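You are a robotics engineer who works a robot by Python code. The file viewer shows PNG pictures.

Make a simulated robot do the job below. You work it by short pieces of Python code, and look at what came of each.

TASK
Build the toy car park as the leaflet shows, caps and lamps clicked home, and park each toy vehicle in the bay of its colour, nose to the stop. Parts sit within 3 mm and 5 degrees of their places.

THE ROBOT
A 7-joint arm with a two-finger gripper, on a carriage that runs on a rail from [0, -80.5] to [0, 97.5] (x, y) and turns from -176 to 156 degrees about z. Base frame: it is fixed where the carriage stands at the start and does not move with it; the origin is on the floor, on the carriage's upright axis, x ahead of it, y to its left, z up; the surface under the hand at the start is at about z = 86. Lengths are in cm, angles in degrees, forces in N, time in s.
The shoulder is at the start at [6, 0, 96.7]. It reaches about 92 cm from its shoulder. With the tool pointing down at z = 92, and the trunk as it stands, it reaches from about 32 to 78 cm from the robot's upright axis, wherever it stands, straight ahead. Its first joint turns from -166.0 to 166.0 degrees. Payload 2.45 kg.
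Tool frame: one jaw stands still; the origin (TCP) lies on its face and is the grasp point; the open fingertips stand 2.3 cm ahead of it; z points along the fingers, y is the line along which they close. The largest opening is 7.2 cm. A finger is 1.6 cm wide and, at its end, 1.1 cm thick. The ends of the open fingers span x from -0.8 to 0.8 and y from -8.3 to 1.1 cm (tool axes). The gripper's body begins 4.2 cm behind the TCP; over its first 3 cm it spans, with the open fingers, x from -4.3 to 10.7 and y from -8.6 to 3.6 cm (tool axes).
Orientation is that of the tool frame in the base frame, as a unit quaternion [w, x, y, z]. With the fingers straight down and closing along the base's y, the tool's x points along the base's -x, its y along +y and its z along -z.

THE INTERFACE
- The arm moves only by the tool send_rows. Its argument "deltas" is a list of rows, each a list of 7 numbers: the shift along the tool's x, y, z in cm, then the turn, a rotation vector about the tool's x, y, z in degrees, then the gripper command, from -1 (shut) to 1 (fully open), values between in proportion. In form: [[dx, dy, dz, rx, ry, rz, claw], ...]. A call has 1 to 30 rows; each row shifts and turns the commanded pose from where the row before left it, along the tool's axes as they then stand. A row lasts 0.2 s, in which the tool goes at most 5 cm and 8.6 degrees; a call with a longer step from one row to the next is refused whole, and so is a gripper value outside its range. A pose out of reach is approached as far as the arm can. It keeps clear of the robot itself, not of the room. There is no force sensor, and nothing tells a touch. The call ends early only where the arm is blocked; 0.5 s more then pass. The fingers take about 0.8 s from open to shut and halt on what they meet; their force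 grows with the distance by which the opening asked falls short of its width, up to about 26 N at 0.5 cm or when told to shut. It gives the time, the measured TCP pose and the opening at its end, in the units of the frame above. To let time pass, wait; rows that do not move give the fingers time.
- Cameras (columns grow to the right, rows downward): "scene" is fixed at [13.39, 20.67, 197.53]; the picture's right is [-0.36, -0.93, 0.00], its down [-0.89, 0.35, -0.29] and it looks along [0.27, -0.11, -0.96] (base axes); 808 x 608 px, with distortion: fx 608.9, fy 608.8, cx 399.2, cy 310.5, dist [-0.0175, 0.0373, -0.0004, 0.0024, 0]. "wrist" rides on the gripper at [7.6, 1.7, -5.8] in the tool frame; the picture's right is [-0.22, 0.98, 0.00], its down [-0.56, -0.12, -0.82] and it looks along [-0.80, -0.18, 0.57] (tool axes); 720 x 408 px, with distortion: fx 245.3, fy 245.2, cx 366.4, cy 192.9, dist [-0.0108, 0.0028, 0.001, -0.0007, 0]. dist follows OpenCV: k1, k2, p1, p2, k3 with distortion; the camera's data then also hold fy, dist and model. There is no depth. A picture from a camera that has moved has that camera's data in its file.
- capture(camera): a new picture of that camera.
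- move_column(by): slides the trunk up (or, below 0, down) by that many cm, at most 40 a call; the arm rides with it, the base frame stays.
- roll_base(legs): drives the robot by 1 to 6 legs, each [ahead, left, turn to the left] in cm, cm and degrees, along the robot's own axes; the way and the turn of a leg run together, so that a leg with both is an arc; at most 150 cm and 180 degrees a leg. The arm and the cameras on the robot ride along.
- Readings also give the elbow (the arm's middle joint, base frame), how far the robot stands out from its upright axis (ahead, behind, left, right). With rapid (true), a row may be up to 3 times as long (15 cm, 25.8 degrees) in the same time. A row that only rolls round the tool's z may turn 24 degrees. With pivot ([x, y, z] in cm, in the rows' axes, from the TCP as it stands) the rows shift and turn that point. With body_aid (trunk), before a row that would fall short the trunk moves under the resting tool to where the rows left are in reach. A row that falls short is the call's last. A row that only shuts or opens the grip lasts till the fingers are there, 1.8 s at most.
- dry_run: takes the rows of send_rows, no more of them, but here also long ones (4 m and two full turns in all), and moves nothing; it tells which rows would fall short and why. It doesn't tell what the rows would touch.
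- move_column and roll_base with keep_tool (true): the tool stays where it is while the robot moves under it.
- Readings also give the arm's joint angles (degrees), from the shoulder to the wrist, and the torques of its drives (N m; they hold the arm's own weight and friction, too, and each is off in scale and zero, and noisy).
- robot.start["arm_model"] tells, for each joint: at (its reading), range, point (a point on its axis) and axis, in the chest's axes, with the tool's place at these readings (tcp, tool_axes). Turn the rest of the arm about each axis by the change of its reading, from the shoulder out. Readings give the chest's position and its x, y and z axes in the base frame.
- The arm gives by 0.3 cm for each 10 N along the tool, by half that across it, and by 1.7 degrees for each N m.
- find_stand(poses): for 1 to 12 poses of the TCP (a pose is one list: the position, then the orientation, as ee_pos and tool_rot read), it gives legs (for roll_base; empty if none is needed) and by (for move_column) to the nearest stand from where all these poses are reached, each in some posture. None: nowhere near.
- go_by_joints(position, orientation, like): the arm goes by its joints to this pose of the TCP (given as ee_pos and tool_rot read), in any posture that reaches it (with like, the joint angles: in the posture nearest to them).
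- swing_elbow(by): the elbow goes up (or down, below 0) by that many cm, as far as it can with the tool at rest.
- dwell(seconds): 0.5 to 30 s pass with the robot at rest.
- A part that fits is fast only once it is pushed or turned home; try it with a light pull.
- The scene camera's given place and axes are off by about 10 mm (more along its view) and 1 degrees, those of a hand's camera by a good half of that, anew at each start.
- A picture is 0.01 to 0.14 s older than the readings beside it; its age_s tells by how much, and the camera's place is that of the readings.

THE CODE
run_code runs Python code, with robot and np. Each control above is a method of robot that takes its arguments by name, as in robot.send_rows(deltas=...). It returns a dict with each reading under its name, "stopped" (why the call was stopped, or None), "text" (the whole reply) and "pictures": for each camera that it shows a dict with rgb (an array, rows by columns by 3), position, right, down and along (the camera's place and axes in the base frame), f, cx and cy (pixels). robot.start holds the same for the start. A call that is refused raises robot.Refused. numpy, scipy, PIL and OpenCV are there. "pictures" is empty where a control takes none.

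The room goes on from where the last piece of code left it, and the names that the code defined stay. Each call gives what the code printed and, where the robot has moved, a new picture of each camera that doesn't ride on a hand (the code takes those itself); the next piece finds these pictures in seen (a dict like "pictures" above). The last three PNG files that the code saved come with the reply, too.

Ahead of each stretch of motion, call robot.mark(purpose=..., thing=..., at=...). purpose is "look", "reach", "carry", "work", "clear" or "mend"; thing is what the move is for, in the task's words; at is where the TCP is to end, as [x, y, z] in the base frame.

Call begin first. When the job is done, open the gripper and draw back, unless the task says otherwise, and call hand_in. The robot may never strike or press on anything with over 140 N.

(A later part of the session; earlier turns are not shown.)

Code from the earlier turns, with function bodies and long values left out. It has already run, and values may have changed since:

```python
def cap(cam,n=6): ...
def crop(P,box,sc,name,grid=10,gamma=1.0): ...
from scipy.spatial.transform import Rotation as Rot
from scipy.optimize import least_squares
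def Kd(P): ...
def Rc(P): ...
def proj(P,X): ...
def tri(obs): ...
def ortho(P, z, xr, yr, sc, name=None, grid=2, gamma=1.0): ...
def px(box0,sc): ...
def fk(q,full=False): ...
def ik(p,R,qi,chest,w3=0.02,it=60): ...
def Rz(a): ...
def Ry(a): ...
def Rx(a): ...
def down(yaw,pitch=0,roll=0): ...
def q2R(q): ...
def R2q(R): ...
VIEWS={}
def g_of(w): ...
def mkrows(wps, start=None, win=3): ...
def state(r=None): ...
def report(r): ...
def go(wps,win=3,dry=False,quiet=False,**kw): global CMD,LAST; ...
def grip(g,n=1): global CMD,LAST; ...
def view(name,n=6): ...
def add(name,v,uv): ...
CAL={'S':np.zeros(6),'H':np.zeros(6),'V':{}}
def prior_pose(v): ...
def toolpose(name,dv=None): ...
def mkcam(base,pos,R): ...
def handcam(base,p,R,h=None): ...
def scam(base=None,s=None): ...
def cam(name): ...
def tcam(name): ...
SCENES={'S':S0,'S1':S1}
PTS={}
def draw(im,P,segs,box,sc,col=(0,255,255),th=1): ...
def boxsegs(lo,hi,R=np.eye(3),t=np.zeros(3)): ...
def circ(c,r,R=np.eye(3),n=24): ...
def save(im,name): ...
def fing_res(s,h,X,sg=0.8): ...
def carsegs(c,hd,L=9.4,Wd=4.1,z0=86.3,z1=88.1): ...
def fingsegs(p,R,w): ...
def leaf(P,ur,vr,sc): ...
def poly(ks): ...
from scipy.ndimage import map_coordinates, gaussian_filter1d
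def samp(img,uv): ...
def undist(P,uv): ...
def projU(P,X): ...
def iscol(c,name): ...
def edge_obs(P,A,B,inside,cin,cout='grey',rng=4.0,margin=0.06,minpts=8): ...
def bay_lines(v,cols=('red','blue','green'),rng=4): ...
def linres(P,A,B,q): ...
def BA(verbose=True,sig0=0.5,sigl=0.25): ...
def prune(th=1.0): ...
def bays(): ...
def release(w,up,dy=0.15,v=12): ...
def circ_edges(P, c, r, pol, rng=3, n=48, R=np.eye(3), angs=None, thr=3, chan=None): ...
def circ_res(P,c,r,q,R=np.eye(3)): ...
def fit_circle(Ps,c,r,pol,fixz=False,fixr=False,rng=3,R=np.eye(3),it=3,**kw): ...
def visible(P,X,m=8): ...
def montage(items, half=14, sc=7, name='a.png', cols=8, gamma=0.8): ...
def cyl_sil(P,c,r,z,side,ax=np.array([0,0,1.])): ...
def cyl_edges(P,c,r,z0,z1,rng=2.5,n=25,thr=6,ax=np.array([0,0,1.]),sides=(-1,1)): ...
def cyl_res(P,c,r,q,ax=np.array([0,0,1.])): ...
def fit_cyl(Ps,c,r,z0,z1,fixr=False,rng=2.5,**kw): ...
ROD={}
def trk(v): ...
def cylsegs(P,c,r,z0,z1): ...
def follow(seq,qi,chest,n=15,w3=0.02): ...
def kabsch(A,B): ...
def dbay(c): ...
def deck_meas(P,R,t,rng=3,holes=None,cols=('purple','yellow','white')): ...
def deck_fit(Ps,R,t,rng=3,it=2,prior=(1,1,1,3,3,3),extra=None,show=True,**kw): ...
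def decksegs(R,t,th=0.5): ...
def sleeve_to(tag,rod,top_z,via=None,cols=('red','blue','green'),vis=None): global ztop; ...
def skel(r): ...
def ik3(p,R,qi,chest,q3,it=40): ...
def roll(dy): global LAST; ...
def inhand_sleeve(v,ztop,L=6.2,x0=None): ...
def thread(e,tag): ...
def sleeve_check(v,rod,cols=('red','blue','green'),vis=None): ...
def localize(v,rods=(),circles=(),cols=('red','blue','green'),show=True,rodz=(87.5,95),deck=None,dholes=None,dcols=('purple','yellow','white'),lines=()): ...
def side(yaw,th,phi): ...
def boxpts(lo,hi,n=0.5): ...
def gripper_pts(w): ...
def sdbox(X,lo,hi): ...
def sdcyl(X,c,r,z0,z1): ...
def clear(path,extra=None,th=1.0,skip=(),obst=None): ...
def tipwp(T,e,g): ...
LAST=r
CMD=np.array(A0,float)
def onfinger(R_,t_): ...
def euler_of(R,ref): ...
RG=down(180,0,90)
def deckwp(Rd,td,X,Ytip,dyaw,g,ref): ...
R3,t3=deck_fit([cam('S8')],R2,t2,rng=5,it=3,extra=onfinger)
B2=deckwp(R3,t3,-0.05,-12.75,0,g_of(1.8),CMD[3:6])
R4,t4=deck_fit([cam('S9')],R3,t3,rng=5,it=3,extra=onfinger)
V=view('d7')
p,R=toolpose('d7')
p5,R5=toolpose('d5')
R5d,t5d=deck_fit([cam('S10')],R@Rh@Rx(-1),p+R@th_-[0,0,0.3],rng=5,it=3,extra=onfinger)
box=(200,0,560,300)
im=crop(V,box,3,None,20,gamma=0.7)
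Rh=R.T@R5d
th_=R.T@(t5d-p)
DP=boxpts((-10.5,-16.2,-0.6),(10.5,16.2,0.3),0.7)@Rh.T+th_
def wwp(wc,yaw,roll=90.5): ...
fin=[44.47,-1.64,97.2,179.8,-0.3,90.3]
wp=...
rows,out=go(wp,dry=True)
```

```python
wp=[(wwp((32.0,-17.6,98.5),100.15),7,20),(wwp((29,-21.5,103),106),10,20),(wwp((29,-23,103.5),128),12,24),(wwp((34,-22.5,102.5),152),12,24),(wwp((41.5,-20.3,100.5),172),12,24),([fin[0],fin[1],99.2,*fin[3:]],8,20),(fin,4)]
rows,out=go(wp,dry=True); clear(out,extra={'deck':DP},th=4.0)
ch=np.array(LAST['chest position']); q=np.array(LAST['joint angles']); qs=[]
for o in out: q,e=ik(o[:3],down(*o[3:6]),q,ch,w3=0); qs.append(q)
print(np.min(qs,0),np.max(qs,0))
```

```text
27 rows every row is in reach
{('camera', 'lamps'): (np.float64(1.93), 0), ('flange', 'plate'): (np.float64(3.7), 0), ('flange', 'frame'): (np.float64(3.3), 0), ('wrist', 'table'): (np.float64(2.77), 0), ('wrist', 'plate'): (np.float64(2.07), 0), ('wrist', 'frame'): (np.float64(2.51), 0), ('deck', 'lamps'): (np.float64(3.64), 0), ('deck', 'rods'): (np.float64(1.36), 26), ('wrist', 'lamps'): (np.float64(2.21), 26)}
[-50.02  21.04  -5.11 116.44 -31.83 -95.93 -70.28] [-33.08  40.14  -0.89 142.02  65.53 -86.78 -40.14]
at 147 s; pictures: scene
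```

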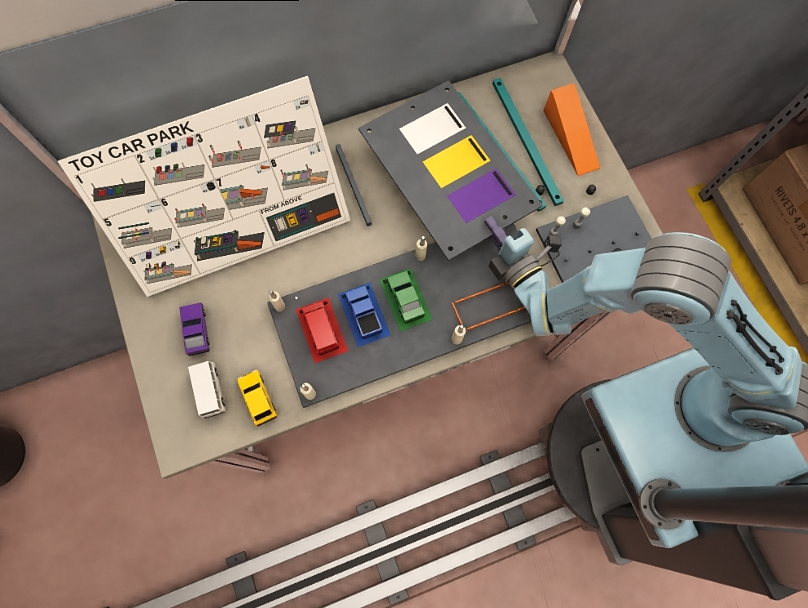

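```python
r=go(wp)
V=view('d8',8); p,R=toolpose('d8'); SCENES['S11']=cap('scene',10)
def onfinger(R_,t_): return np.array([(R_.T@(p+R@np.array([0,0,1.0])-t_))[2]+0.59])/0.05
R6,t6=deck_fit([cam('S11')],R@Rh,p+R@th_+[0,0,0.1],rng=4,it=3,extra=onfinger,show=2); print('tip in deck frame',R6.T@(p+R@[0,0,2.3]-t6))
print('tool vs deck',np.degrees(Rot.from_matrix(R6.T@R@RG.T).as_rotvec()))
HR={'NR':(-9,-14.5),'FR':(9,-14.5),'NL':(-9,14.5),'FL':(9,14.5)}
def holes(R_,t_):
    for k,(X,Y) in HR.items(): h=R_@np.array([X,Y,-0.6])+t_; print(k,h,'err',h[:2]-ROD[k])
holes(R6,t6)
box=(240,200,520,420); im=crop(SCENES['S11'],box,5,None,20); draw(im,cam('S11'),decksegs(R6,t6,.6),box,5); save(im,'b.png')
box=(200,0,720,408); im=crop(V,box,3,None,20,gamma=0.7); P=cam('d8'); draw(im,P,decksegs(R6,t6,.6)[:12]+sum([cylsegs(P,c,1.0,86.72,92.92)+cylsegs(P,c,.39,92.92,95.65) for k,c in ROD.items() if k!='FR'],[])+bays(),box,3); save(im,'a.png')
```

```text
t 152.4 pos [44.46 -1.63 97.17] err [-0.01  0.01 -0.03] roterr [-0.22 -0.14 -0.12] w 0.58 stopped None 
  q [-33.6, 40.0, -1.4, 116.5, -31.1, -93.8, -41.3] tau [-0.22, -21.51, 0.77, -5.69, 0.65, -1.46, -0.06]
deck t [44.77 13.88 97.83] rpy [ 0.13 -0.15 -0.23] sd [0.03 0.01 0.08 0.33 0.29 0.09] rms 0.74 [(12, 3)]
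[('purple0', [-0.2, 0.0]), ('purple1', [0.1, 0.2]), ('purple2', [-0.1, -0.1]), ('purple3', [-0.1, -0.1]), ('yellow0', [-0.2, -0.1]), ('yellow1', [-0.0, 0.1]), ('yellow2', [-0.1, -0.1]), ('yellow3', [-0.2, -0.1]), ('white0', [-0.0, -0.0]), ('white1', [-0.1, 0.0]), ('white2', [-0.1, -0.1]), ('white3', [-0.1, 0.0])] [('dh_NL', 0.2), ('dh_FL', 0.13), ('dh_FM', 0.14)]
tip in deck frame [ -0.21 -13.22  -0.6 ]
tool vs deck [-0.06  0.33 -0.06]
NR [35.71 -0.58 97.17] err [ 0.11 -0.07]
FR [53.71 -0.66 97.22] err [ 0.12 -0.16]
NL [35.83 28.42 97.24] err [ 0.3  -0.08]
FL [53.83 28.34 97.28] err [ 0.32 -0.17]
at 152 s; pictures: scene, b.png, a.png
```

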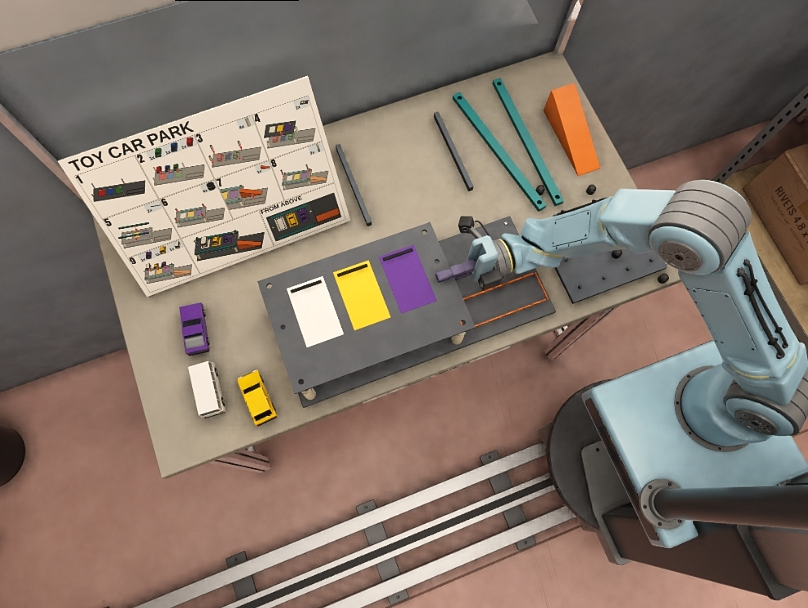

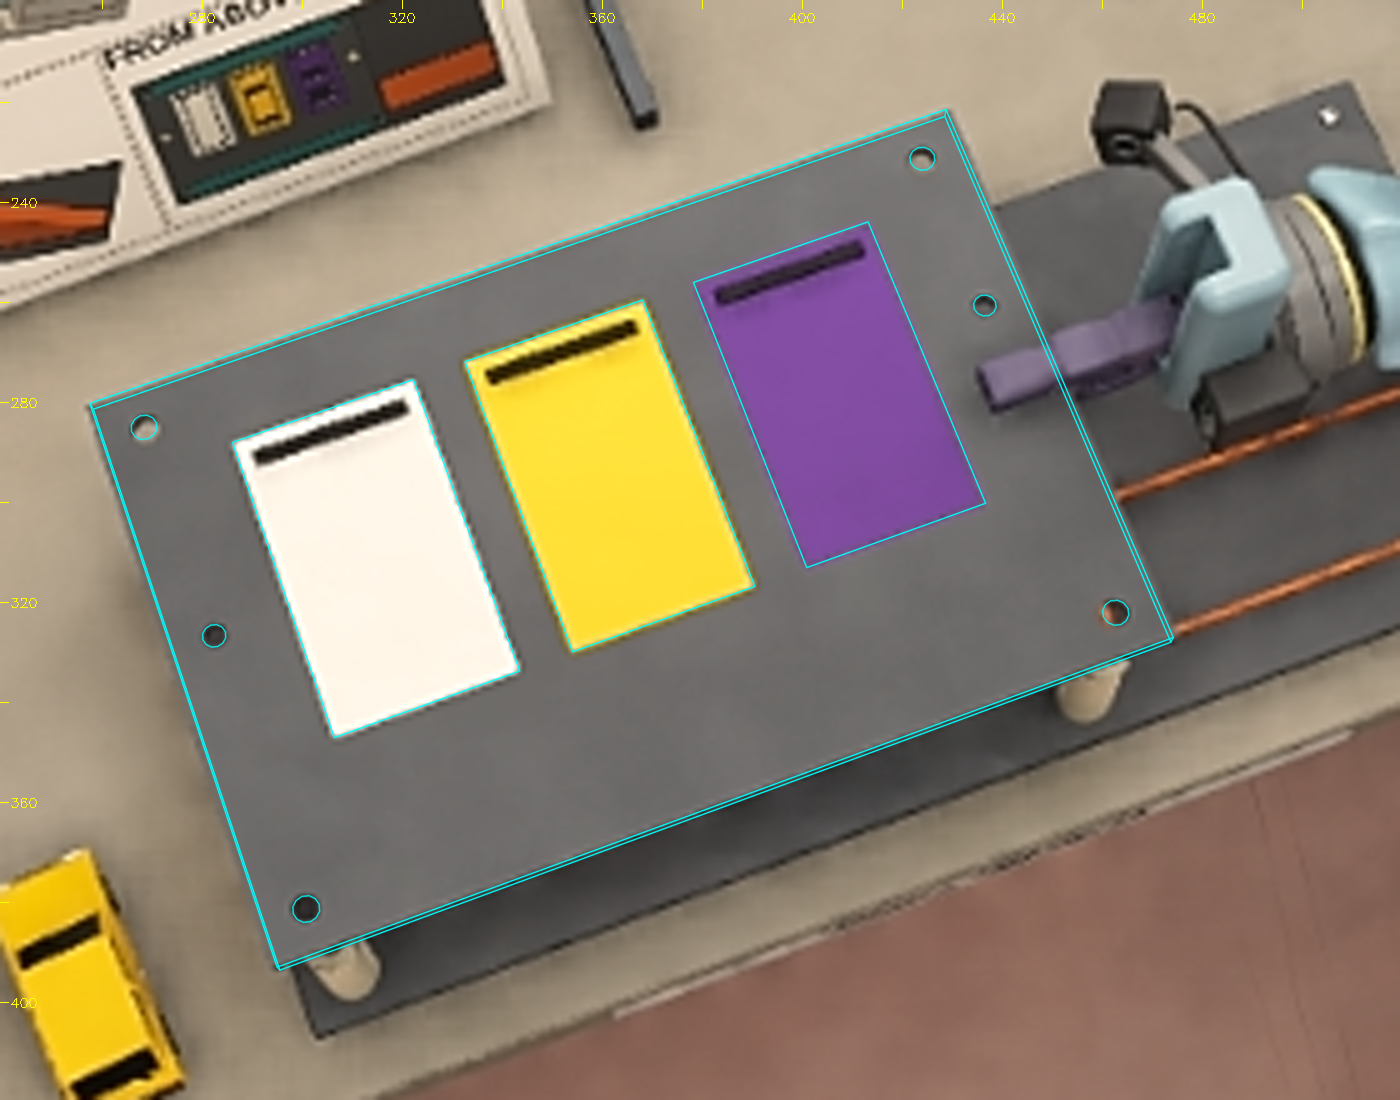

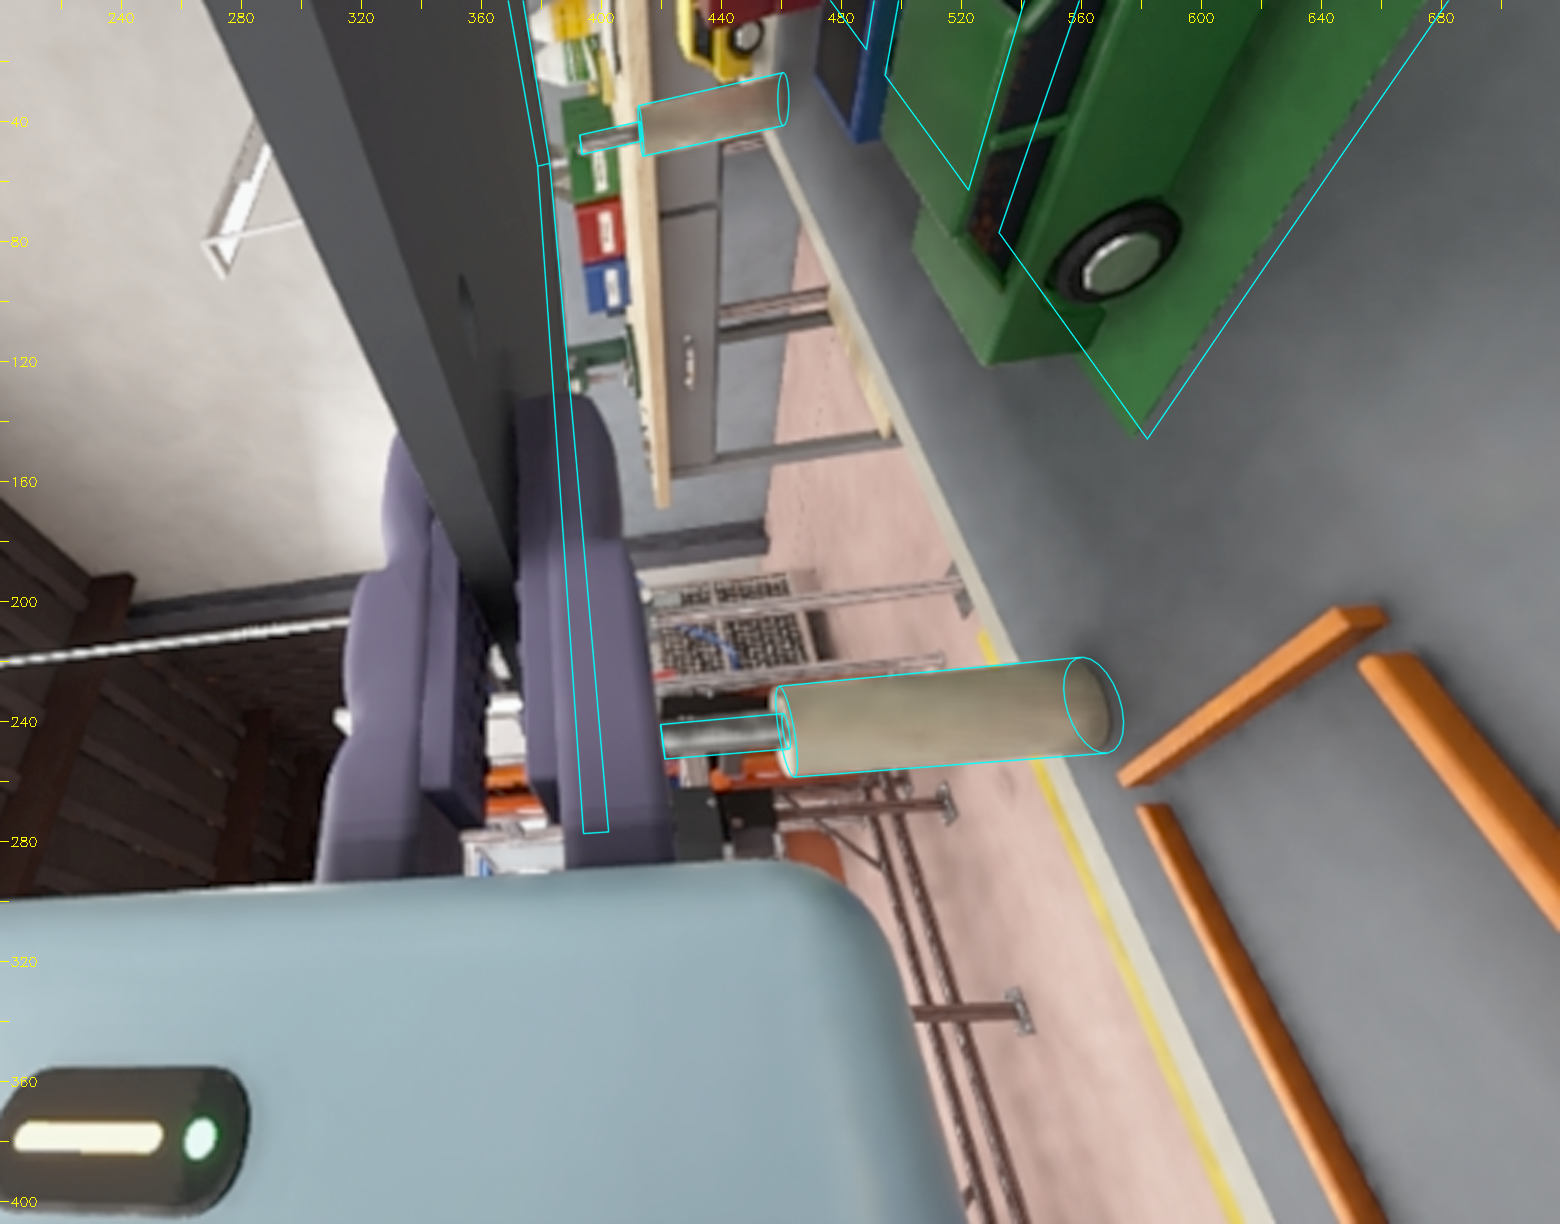

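```python
# local check of the scene camera on the sleeves and rod tips
for k in ROD:
    out=[]
    for sv in('S5','S6','S10'):
        P=cam(sv); c,r_,i=fit_circle([P],[*ROD[k],92.92],0.98,1,fixz=True,rng=2,angs=np.linspace(90,270,30)) ; out.append((c[:2]-ROD[k]).round(2))
    P=cam('S'); c,r_,i=fit_circle([P],[*ROD[k],95.65],0.27,1,fixz=True,rng=1.5); print(k,'tip',(c[:2]-ROD[k]).round(2),round(r_,2),i,'sleeve',out)
def line_edges(P,A,B,rng=3,n=40,thr=4,s0=0.0,s1=1.0,pol=0):
    img=P['f32'];H,Wd=img.shape[:2]; ss=np.linspace(s0,s1,400); X=A+ss[:,None]*(B-A); uv=proj(P,X); ok=(uv[:,0]>5)&(uv[:,0]<Wd-6)&(uv[:,1]>5)&(uv[:,1]<H-6)
    c=(X-P['position'])@Rc(P); ok&=(c[:,2]>0.5)&(np.abs(c[:,0]/c[:,2])<1.7)&(np.abs(c[:,1]/c[:,2])<1.1)
    X=X[ok];uv=uv[ok]
    if len(X)<3: return np.zeros((0,2))
    d=np.r_[0,np.cumsum(np.linalg.norm(np.diff(uv,axis=0),axis=1))]; ii=np.unique(np.searchsorted(d,np.linspace(0,d[-1]-1e-6,n))); X=X[ii];uv=uv[ii]
    t=proj(P,X+1e-3*(B-A))-uv; t/=np.linalg.norm(t,axis=1)[:,None]; nr=np.c_[-t[:,1],t[:,0]]; ds=np.arange(-rng-1,rng+1.01,.25); out=[]
    for u,m in zip(uv,nr):
        pr=samp(img,u+ds[:,None]*m); dg=gaussian_filter1d(pr,2.0,axis=0,order=1)*4; g=np.linalg.norm(dg,axis=1) if pol==0 else pol*dg.sum(1)/1.73; i=4+np.argmax(g[4:-4])
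        if g[i]<thr or i in(4,len(ds)-5): continue
        den=g[i-1]-2*g[i]+g[i+1]; o=0.5*(g[i-1]-g[i+1])/den if den<0 else 0; out.append(u+(ds[i]+.25*o)*m)
    return undist(P,out) if out else np.zeros((0,2))
DEDGE=[((10.5,-16.2,0),(3,-16.2,0)),((10.5,-16.2,-.6),(1.5,-16.2,-.6)),((-10.5,16.2,-.6),(-10.5,-1,-.6)),((-10.5,16.2,-.6),(0,16.2,-.6))]
def joint(v,sv,Rd,td,show=True,rodz=(93.3,95.3),dbg=None):
    x=np.zeros(12); x[:6]=CAL['V'].get(v,np.zeros(6)); Ps=cam(sv)
    dpose=lambda x:(Rot.from_rotvec(np.radians(x[9:])).as_matrix()@Rd,td+x[6:9])
    for it in range(3):
        rng=5 if it==0 else 2; CAL['V'][v]=x[:6].copy(); P=cam(v); R_,t_=dpose(x)
        GL=[(PTS[a],PTS[b],line_edges(P,PTS[a],PTS[b],rng,s0=s0,s1=s1)) for a,b,s0,s1 in(('green_NR','green_FR',0.02,0.9),('green_NR','green_NL',0.03,0.25))]
        Q=[(ROD[k],1.0,cyl_edges(P,ROD[k],1.0,87.5,92.3,rng=min(rng,2.5))) for k in('NR','NL')]+([(ROD[k],.39,cyl_edges(P,ROD[k],.39,*rodz,rng=1.5,n=12)) for k in('NR','NL')] if rodz else [])
        ang=lambda k:np.degrees(np.arctan2(*(P['position'][:2]-ROD[k])[::-1]))
        Cq=[(np.array([*ROD[k],86.72]),1.0,circ_edges(P,np.array([*ROD[k],86.72]),1.0,1,rng,angs=ang(k)+np.linspace(-60,60,20),thr=2)) for k in('NR',)]
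        DE=[(np.array(a),np.array(b),line_edges(P,R_@a+t_,R_@b+t_,rng+1,thr=2)) for a,b in DEDGE]
        L,C=deck_meas(Ps,R_,t_,3 if it==0 else 2)
        def fn(x,parts=False):
            p_,Rt=toolpose(v,x[:6]); P=handcam(VIEWS[v],p_,Rt); R_,t_=dpose(x)
            o=[[linres(P,a,b,q)/1.5 for a,b,q in GL],[cyl_res(P,c,r,q)/(1.0 if r<.5 else 1.5) for c,r,q in Q],[circ_res(P,c,r,q)/2 for c,r,q in Cq],[linres(P,R_@a+t_,R_@b+t_,q)/s for (a,b,q),s in zip(DE,(2,2,1,1))],
               [linres(Ps,R_@a+t_,R_@b+t_,q)/0.15 for a,b,q,n,_ in L],[circ_res(Ps,R_@c+t_,r,q,R_)/0.7 for c,r,q,_ in C],[x[:6]/np.array([.08,.08,.08,.12,.12,.12]),x[6:]/2,np.array([(R_.T@(p_+Rt@np.array([0,0,1.0])-t_))[2]+0.59])/0.03]]
            if parts: return o
            return np.concatenate([np.concatenate(k) for k in o if len(k)])
        s=least_squares(fn,x,loss='cauchy',f_scale=1); x=s.x
    CAL['V'][v]=x[:6].copy(); R_,t_=dpose(x)
    if show:
        print('dv',x[:6],'track',*trk(v)); print('deck',t_,Rot.from_matrix(R_).as_euler('xyz',degrees=True),'sd',np.sqrt(np.diag(np.linalg.inv(s.jac.T@s.jac)))[6:].round(3))
        print([[(len(r),round(float(np.median(r)),2)) for r in k if len(r)] for k in fn(x,True)[:4]]); holes(R_,t_)
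        p_,Rt=toolpose(v); print('in hand',Rt.T@(t_-p_),np.degrees(Rot.from_matrix(R_.T@Rt@RG.T).as_rotvec()))
    return R_,t_
R7,t7=joint('d8','S11',R6,t6)
box=(200,0,720,300); im=crop(V,box,3,None,20,gamma=0.6); P=cam('d8'); draw(im,P,[(R7@a+t7,R7@b+t7) for a,b in DEDGE]+sum([cylsegs(P,c,1.0,86.72,92.92)+cylsegs(P,c,.39,92.92,95.65) for k,c in ROD.items() if k!='FR'],[])+bays()[8:]+circ(R7@[3,-14.5,-.6]+t7,.4,R7),box,3); save(im,'a.png')
```

```text
NR tip [ 0.02 -0.  ] 0.25 [(48, 0.08)] sleeve [array([-0.08, -0.06]), array([-0.07, -0.07]), array([-0.07, -0.07])]
FR tip [ 0.01 -0.  ] 0.27 [(48, 0.11)] sleeve [array([-0.02,  0.11]), array([ 0.06, -0.04]), array([-0.09,  0.13])]
FL tip [-0.08 -0.03] 0.2 [(48, 0.13)] sleeve [array([-0.1 , -0.08]), array([-0.12, -0.1 ]), array([-0.11, -0.1 ])]
NL tip [ 0.   -0.04] 0.23 [(48, 0.06)] sleeve [array([ 0.04, -0.09]), array([ 0.06, -0.12]), array([ 0.07, -0.12])]
dv [ 0.   -0.14 -0.2   0.44 -0.28 -0.12] track [ 0.03 -0.14 -0.21] [ 0.21 -0.39 -0.21]
deck [44.81 13.88 97.7 ] [ 0.34 -0.34 -0.19] sd [0.02 0.01 0.04 0.23 0.21 0.08]
[[(40, -0.03), (40, 0.07)], [(49, -0.35), (48, 0.0), (20, 0.09), (23, 0.09)], [(20, 0.09)], [(40, -0.17), (40, 0.17), (38, 0.08), (40, 0.04)]]
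NR [35.76 -0.59 96.96] err [ 0.16 -0.07]
FR [53.76 -0.65 97.07] err [ 0.18 -0.16]
NL [35.86 28.41 97.14] err [ 0.33 -0.09]
FL [53.86 28.35 97.24] err [ 0.34 -0.17]
in hand [ 0.2  -0.57 15.66] [ 0.17  0.25 -0.22]
at 152 s; pictures: a.png
```

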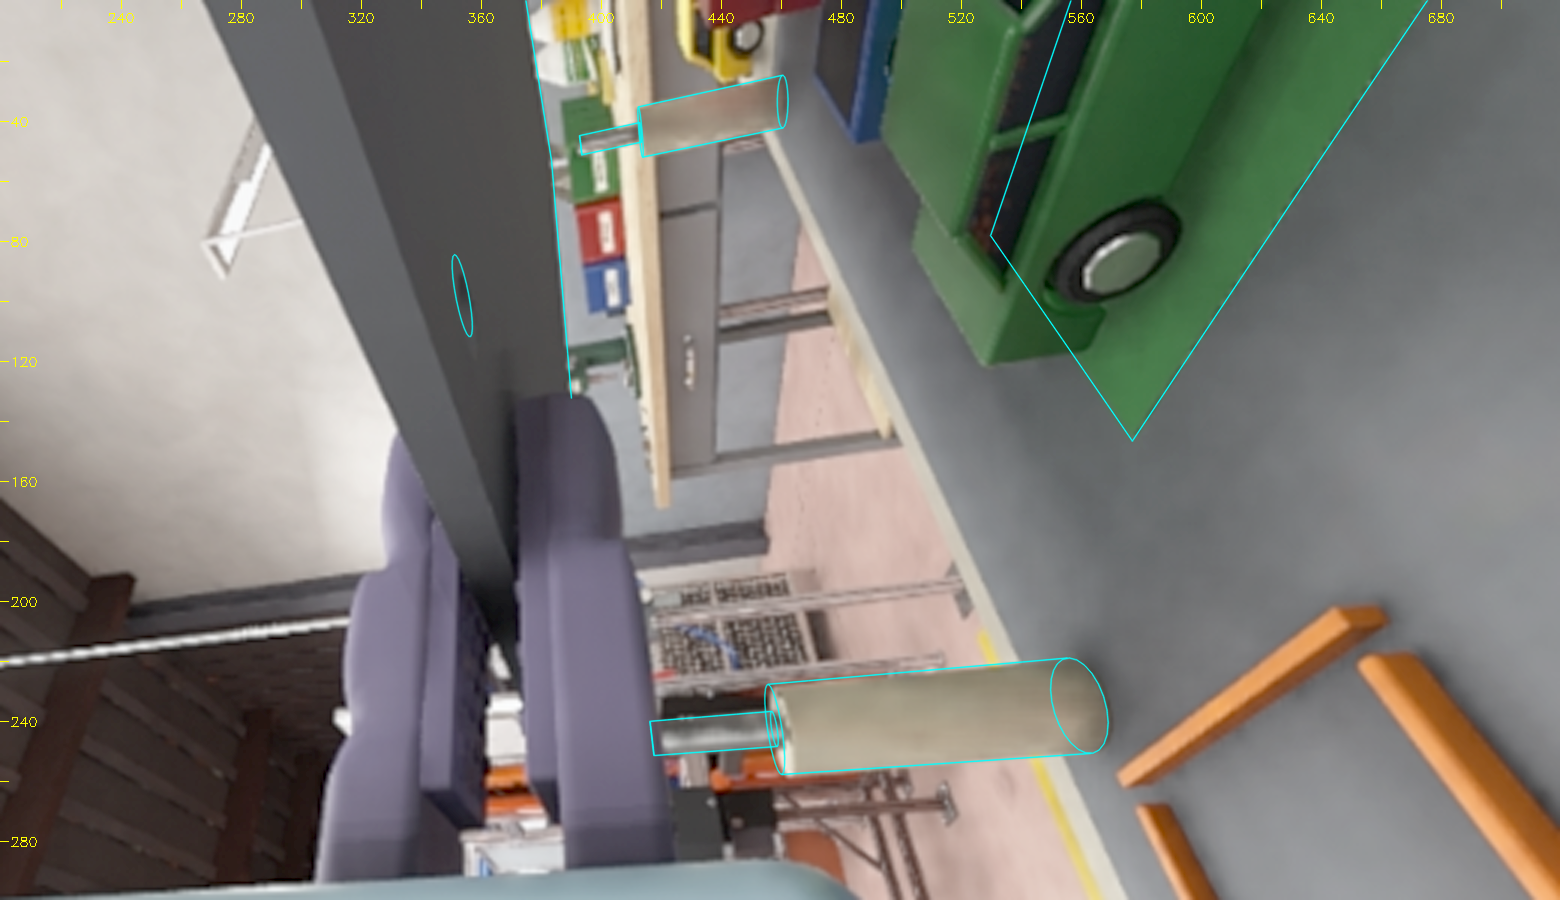

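```python
CAL['V'].pop('d8'); ims=[]
box=(410,205,590,270); P=cam('d8'); im=crop(V,box,9,None,20,gamma=0.6); ims.append(im.copy()); draw(im,P,cylsegs(P,ROD['NR'],1.0,86.72,92.92)+cylsegs(P,ROD['NR'],.39,92.92,95.65),box,9); ims.append(im)
P=cam('d0'); box=(440,265,620,330); im=crop(VIEWS['d0'],box,9,None,20,gamma=0.6); draw(im,P,cylsegs(P,ROD['NR'],1.0,86.72,92.92)+cylsegs(P,ROD['NR'],.39,92.92,95.65),box,9); ims.append(im)
save(np.vstack(ims),'a.png')
print(VIEWS['d8']['tcp'],VIEWS['d8']['pp'][0],trk('d8'))
q=np.array(LAST['joint angles']); pf,Rf=fk(q); print(pf+LAST['chest position'],np.degrees(Rot.from_matrix(Rf@down(*CMD[3:6]).T).as_rotvec()))
```

```text
[44.46 -1.63 97.17] [44.5  -1.64 97.19] (array([ 0.03,  0.  , -0.01]), array([-0.23, -0.12, -0.09]))
[44.38 -1.55 97.26] [-0.13 -0.26  0.06]
at 152 s; pictures: a.png
```

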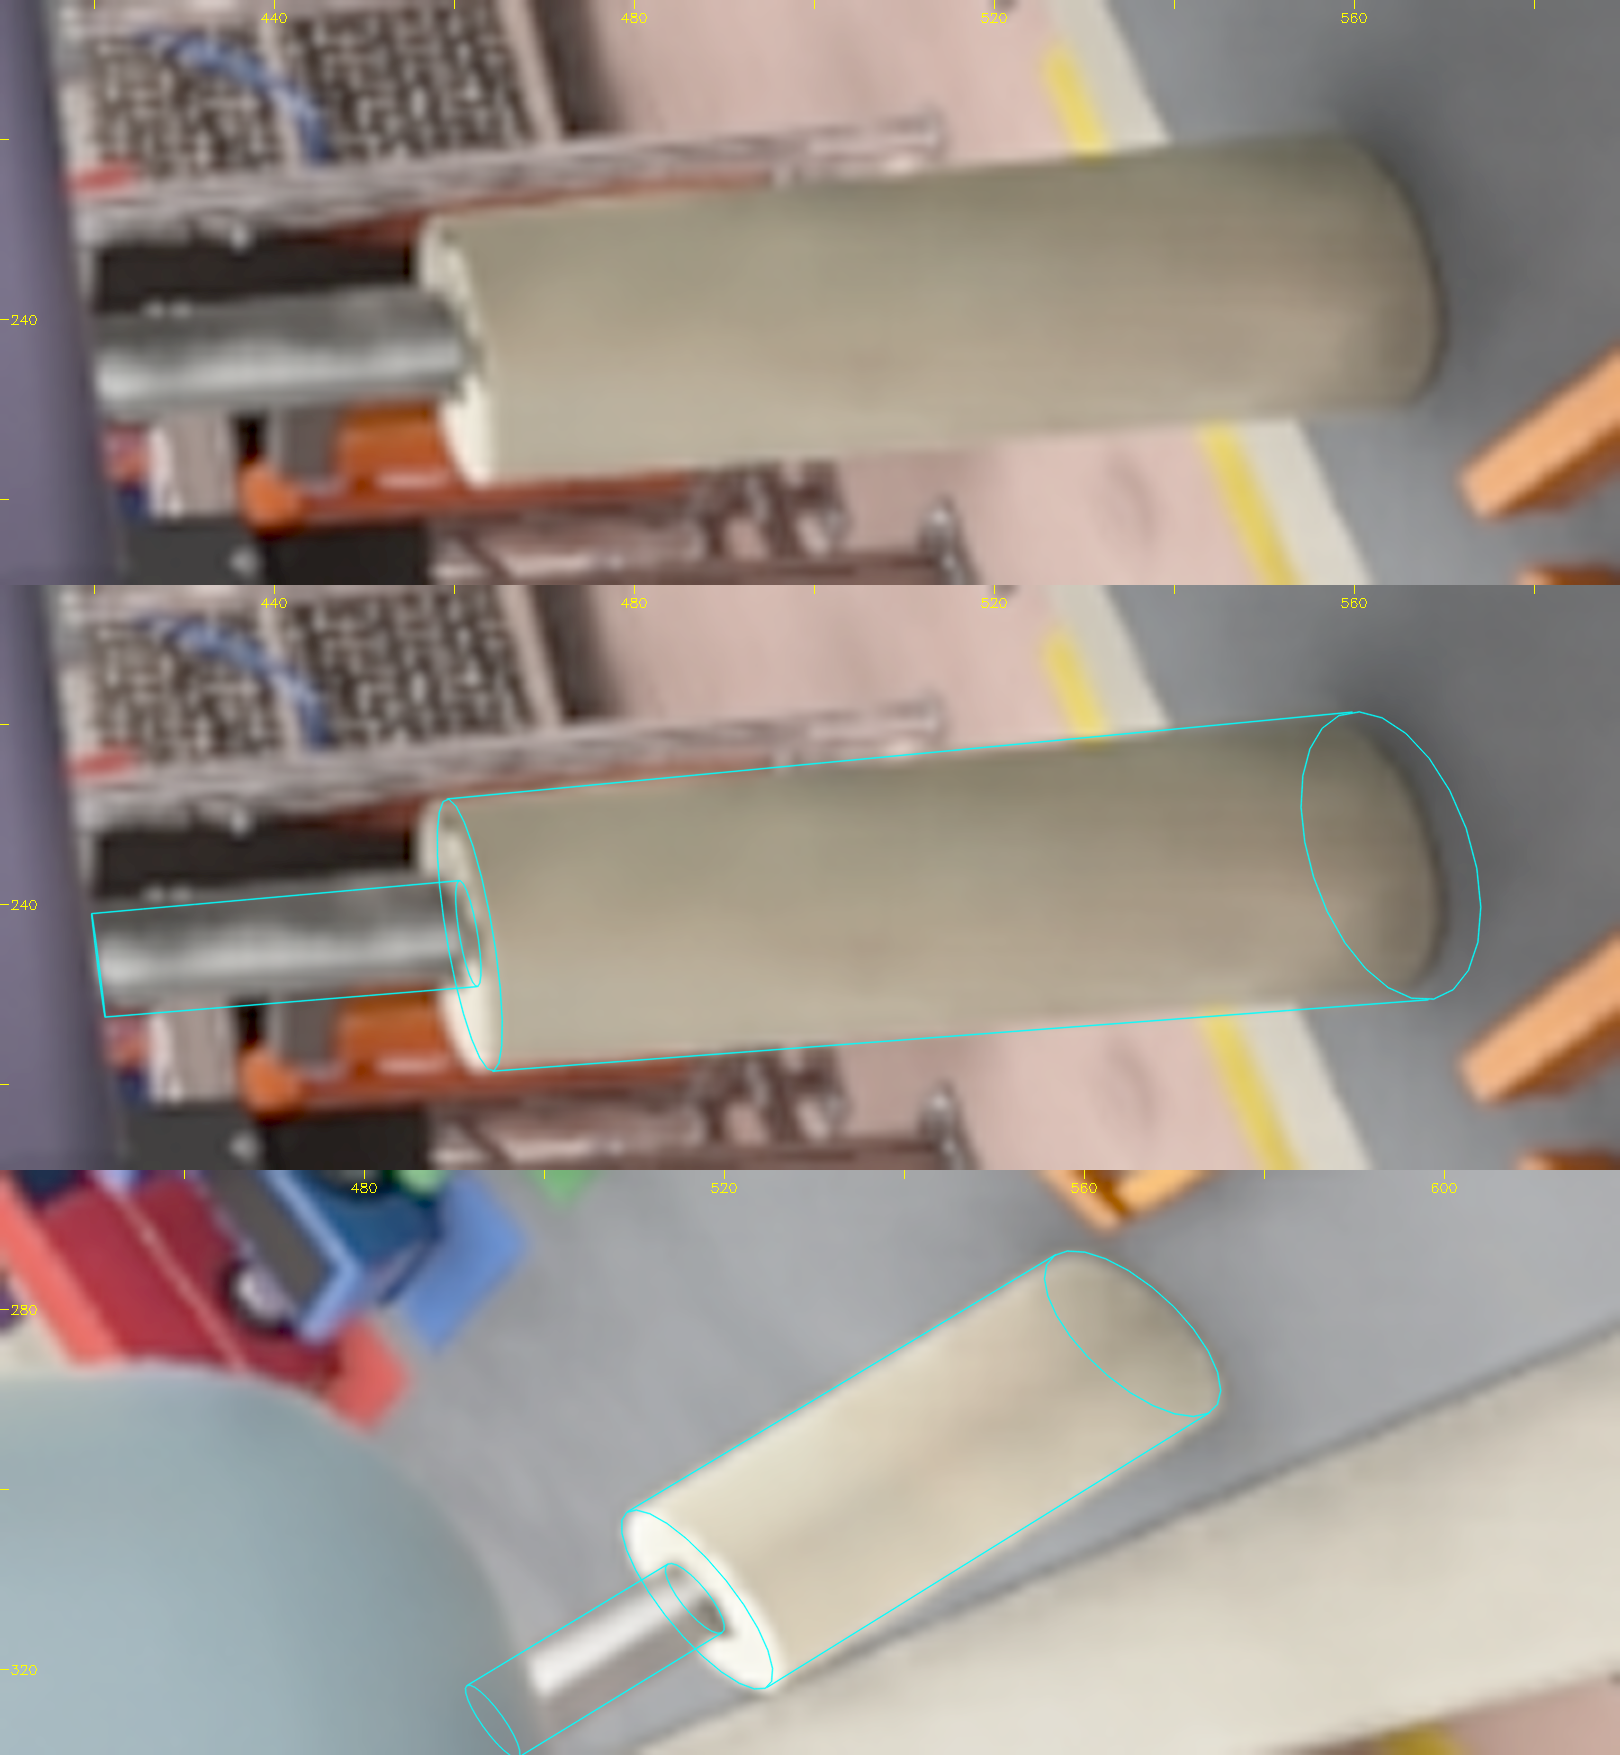

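```python
def joint(v,sv,Rd,td,show=True,rodz=(93.3,95.3),top=True,fing=0.03):
    x=np.zeros(12); Ps=cam(sv)
    dpose=lambda x:(Rot.from_rotvec(np.radians(x[9:])).as_matrix()@Rd,td+x[6:9])
    for it in range(3):
        rng=5 if it==0 else 2; CAL['V'][v]=x[:6].copy(); P=cam(v); R_,t_=dpose(x)
        GL=[(PTS[a],PTS[b],line_edges(P,PTS[a],PTS[b],rng,s0=s0,s1=s1)) for a,b,s0,s1 in(('green_NR','green_FR',0.02,0.9),('green_NR','green_NL',0.03,0.2))]
        A_,B_=np.array([33.9,4,86.72]),np.array([33.9,24,86.72])
        Q=[(ROD[k],1.0,cyl_edges(P,ROD[k],1.0,87.5,92.3,rng=min(rng,2.5))) for k in('NR','NL')]+([(ROD[k],.39,cyl_edges(P,ROD[k],.39,*rodz,rng=1.5,n=12)) for k in('NR','NL')] if rodz else [])
        ang=lambda k:np.degrees(np.arctan2(*(P['position'][:2]-ROD[k])[::-1]))
        Cq=[(np.array([*ROD[k],92.92]),.93,circ_edges(P,np.array([*ROD[k],92.92]),.93,1,2.5,angs=ang(k)+np.r_[np.linspace(110,150,6),np.linspace(210,250,6)],thr=5)) for k in('NR',)] if top else []
        DE=[(np.array(a),np.array(b),line_edges(P,R_@a+t_,R_@b+t_,rng+1,thr=2)) for a,b in DEDGE]
        L,C=deck_meas(Ps,R_,t_,3 if it==0 else 2)
        def fn(x,parts=False):
            p_,Rt=toolpose(v,x[:6]); P=handcam(VIEWS[v],p_,Rt); R_,t_=dpose(x)
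            o=[[linres(P,a,b,q)/2 for a,b,q in GL],[cyl_res(P,c,r,q)/(1.5 if r<.5 else 3) for c,r,q in Q],[circ_res(P,c,r,q)/1 for c,r,q in Cq],[linres(P,R_@a+t_,R_@b+t_,q)/s for (a,b,q),s in zip(DE,(3,3,1,1))],
               [linres(Ps,R_@a+t_,R_@b+t_,q)/0.15 for a,b,q,n,_ in L],[circ_res(Ps,R_@c+t_,r,q,R_)/0.7 for c,r,q,_ in C],[x[:6]/np.array([.1,.1,.1,.12,.12,.12]),x[6:]/2,np.array([(R_.T@(p_+Rt@np.array([0,0,1.0])-t_))[2]+0.59])/fing]]
            if parts: return o
            return np.concatenate([np.concatenate(k) for k in o if len(k)])
        s=least_squares(fn,x,loss='soft_l1',f_scale=1); x=s.x
    CAL['V'][v]=x[:6].copy(); R_,t_=dpose(x)
    if show:
        print('dv',x[:6],'track',*trk(v)); print('deck',t_,Rot.from_matrix(R_).as_euler('xyz',degrees=True),'sd',np.sqrt(np.diag(np.linalg.inv(s.jac.T@s.jac)))[6:].round(3))
        print([[(len(r),round(float(np.median(r)),2)) for r in k if len(r)] for k in fn(x,True)[:4]]); holes(R_,t_)
        p_,Rt=toolpose(v); print('in hand',Rt.T@(t_-p_),np.degrees(Rot.from_matrix(R_.T@Rt@RG.T).as_rotvec()))
    return R_,t_
R7,t7=joint('d8','S11',R6,t6)
def deck_step(wp,v,sv,Rd,td,**kw):
    p0,R0=CMD[:3].copy(),down(*CMD[3:6]); go(wp); dR=down(*CMD[3:6])@R0.T
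    V=view(v,8); SCENES[sv]=cap('scene',10); Rn,tn=joint(v,sv,dR@Rd,dR@(td-p0)+CMD[:3],**kw)
    box=(240,200,520,420); im=crop(SCENES[sv],box,4,'b.png',20)
    box=(300,0,720,300); im=crop(V,box,3.5,None,20,gamma=0.6); P=cam(v); draw(im,P,[(Rn@a+tn,Rn@b+tn) for a,b in DEDGE[2:]]+sum([cylsegs(P,c,1.0,86.72,92.92) for k,c in ROD.items() if k[0]=='N'],[])+bays()[8:],box,3.5); save(im,'a.png')
    return Rn,tn
c=CMD.copy()
R8,t8=deck_step([([c[0]-0.14,c[1]+0.11,c[2]-0.6,c[3]+0.33,c[4]+0.2,c[5]-1.0],1.5,3)],'d9','S12',R7,t7)
```

```text
dv [ 0.13 -0.15 -0.09  0.04 -0.13  0.  ] track [ 0.16 -0.14 -0.1 ] [-0.19 -0.25 -0.09]
deck [44.81 13.88 97.7 ] [-0.02 -0.26 -0.26] sd [0.01 0.01 0.03 0.13 0.17 0.06]
[[(40, -0.02), (40, -0.05)], [(50, -0.28), (46, 0.01), (20, 0.16), (20, 0.19)], [(11, 0.16)], [(40, -0.13), (40, 0.12), (38, 0.13), (40, 0.11)]]
NR [35.74 -0.58 97.07] err [ 0.14 -0.06]
FR [53.74 -0.66 97.15] err [ 0.16 -0.17]
NL [35.87 28.42 97.06] err [ 0.34 -0.08]
FL [53.87 28.34 97.14] err [ 0.36 -0.18]
in hand [ 0.1  -0.58 15.67] [ 0.13  0.3  -0.03]
t 153.7 pos [44.32 -1.49 96.54] err [-0.01  0.04 -0.06] roterr [ 0.21 -0.02 -0.05] w 0.58 stopped None 
  q [-33.8, 40.6, -1.6, 116.5, -31.6, -93.6, -41.7] tau [-0.45, -21.86, 0.66, -6.18, 0.61, -1.4, -0.01]
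dv [ 0.1  -0.16 -0.19 -0.01 -0.14  0.02] track [ 0.13 -0.15 -0.22] [ 0.14 -0.11  0.02]
deck [44.51 13.99 96.81] [-0.57 -0.57  0.24] sd [0.01 0.01 0.03 0.12 0.17 0.06]
[[(31, -0.01), (40, -0.05)], [(50, -0.26), (47, -0.01), (15, 0.19), (22, 0.16)], [(11, 0.09)], [(40, -0.13), (40, 0.17), (37, 0.22), (40, 0.07)]]
NR [35.57 -0.55 96.27] err [-0.03 -0.03]
FR [53.57 -0.48 96.44] err [-0.01  0.02]
NL [35.46 28.45 95.98] err [-0.07 -0.05]
FL [53.46 28.52 96.16] err [-0.06  0.01]
in hand [ 0.09 -0.59 15.66] [ 0.01  0.56 -0.08]
at 154 s; pictures: scene, b.png, a.png
```

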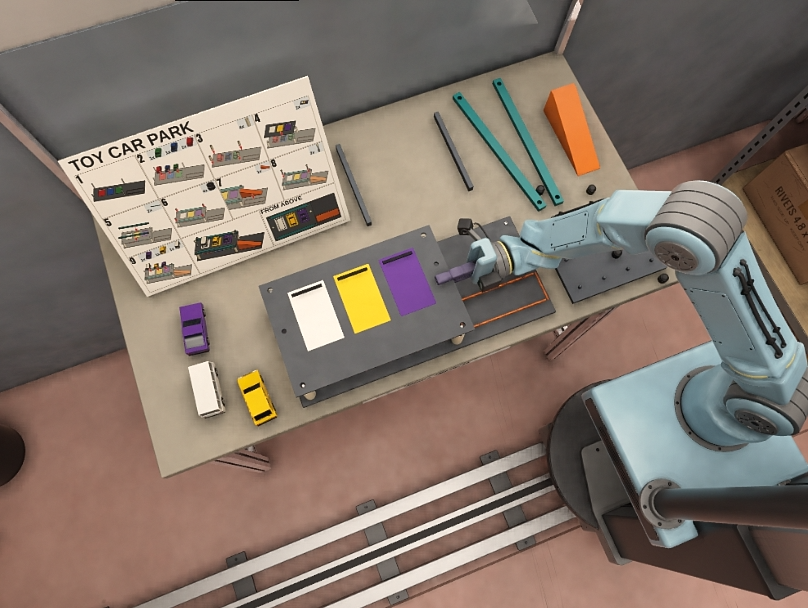

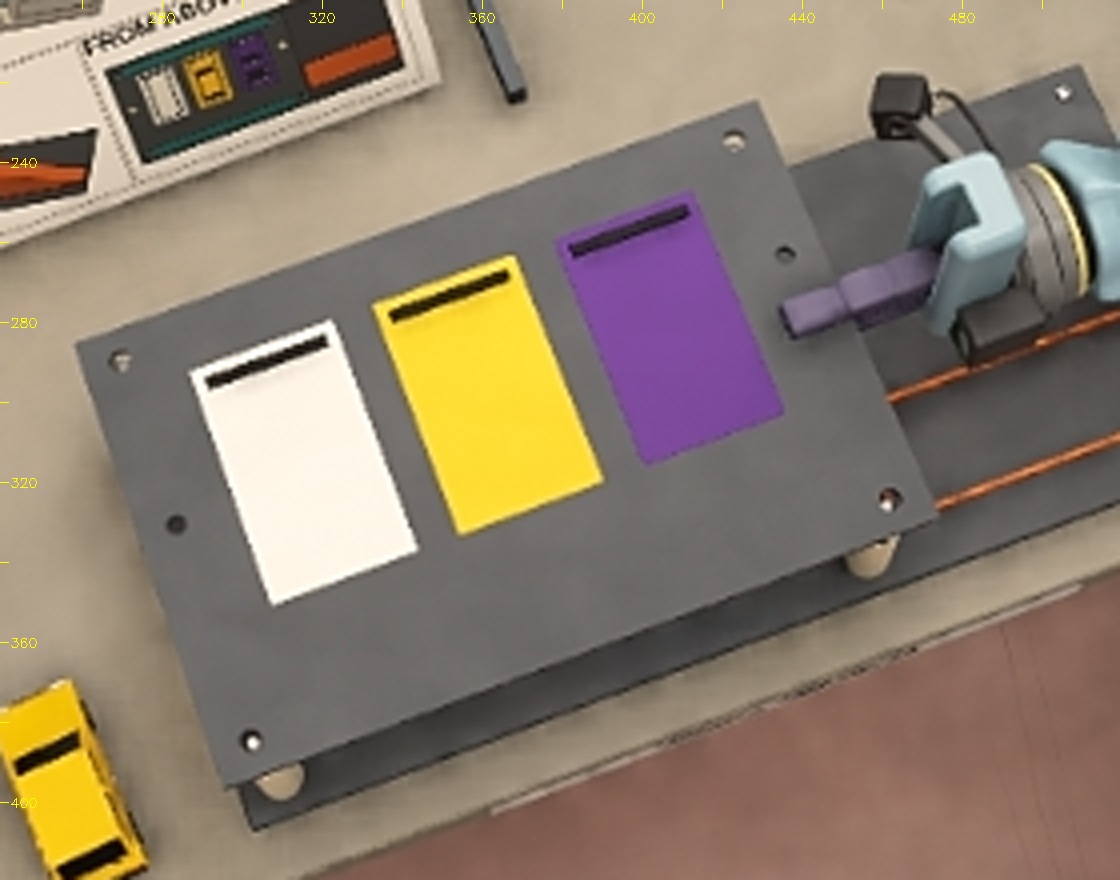

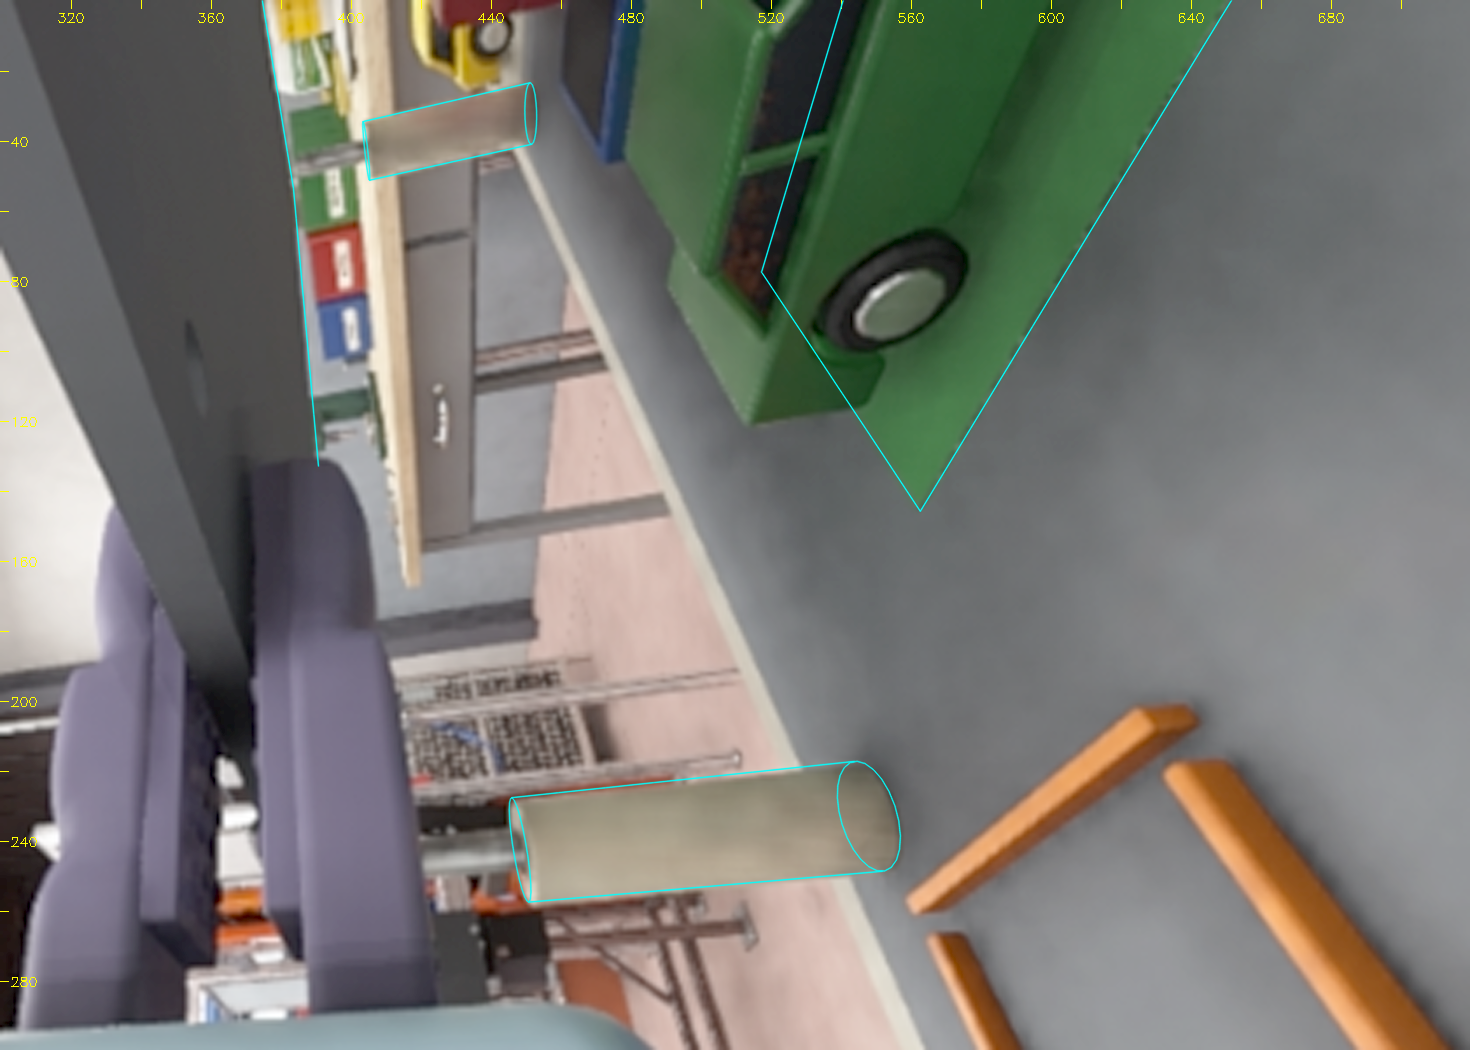

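```python
c=CMD.copy()
R9,t9=deck_step([([c[0]+0.03,c[1]+0.01,c[2]-1.25,c[3]-0.04,c[4]+0.2,c[5]-0.2],1.0,3)],'d10','S13',R8,t8,rodz=(93.3,94.5))
```

```text
t 155.9 pos [44.45 -1.49 95.23] err [ 0.09  0.03 -0.12] roterr [ 0.09  0.02 -0.01] w 0.58 stopped None 
  q [-33.7, 42.1, -1.5, 116.4, -31.2, -94.1, -42.8] tau [-0.55, -22.15, 0.82, -6.06, 0.54, -1.39, -0.01]
dv [ 0.07 -0.17 -0.14  0.01 -0.1   0.03] track [ 0.14 -0.13 -0.17] [ 0.06 -0.02  0.08]
deck [44.53 14.02 95.53] [-0.93 -0.46  0.2 ] sd [0.01 0.01 0.03 0.12 0.17 0.06]
[[(40, -0.01), (40, -0.07)], [(45, -0.29), (46, -0.02), (5, 0.14), (21, 0.13)], [(11, 0.02)], [(40, -0.13), (40, 0.14), (38, 0.17), (40, 0.17)]]
NR [35.59 -0.52 95.1 ] err [-0.02 -0.  ]
FR [53.59 -0.46 95.24] err [-0.    0.03]
NL [35.49 28.47 94.63] err [-0.04 -0.03]
FL [53.49 28.54 94.77] err [-0.03  0.02]
in hand [ 0.08 -0.58 15.66] [ 0.09  0.34 -0.03]
at 156 s; pictures: scene, b.png, a.png
```

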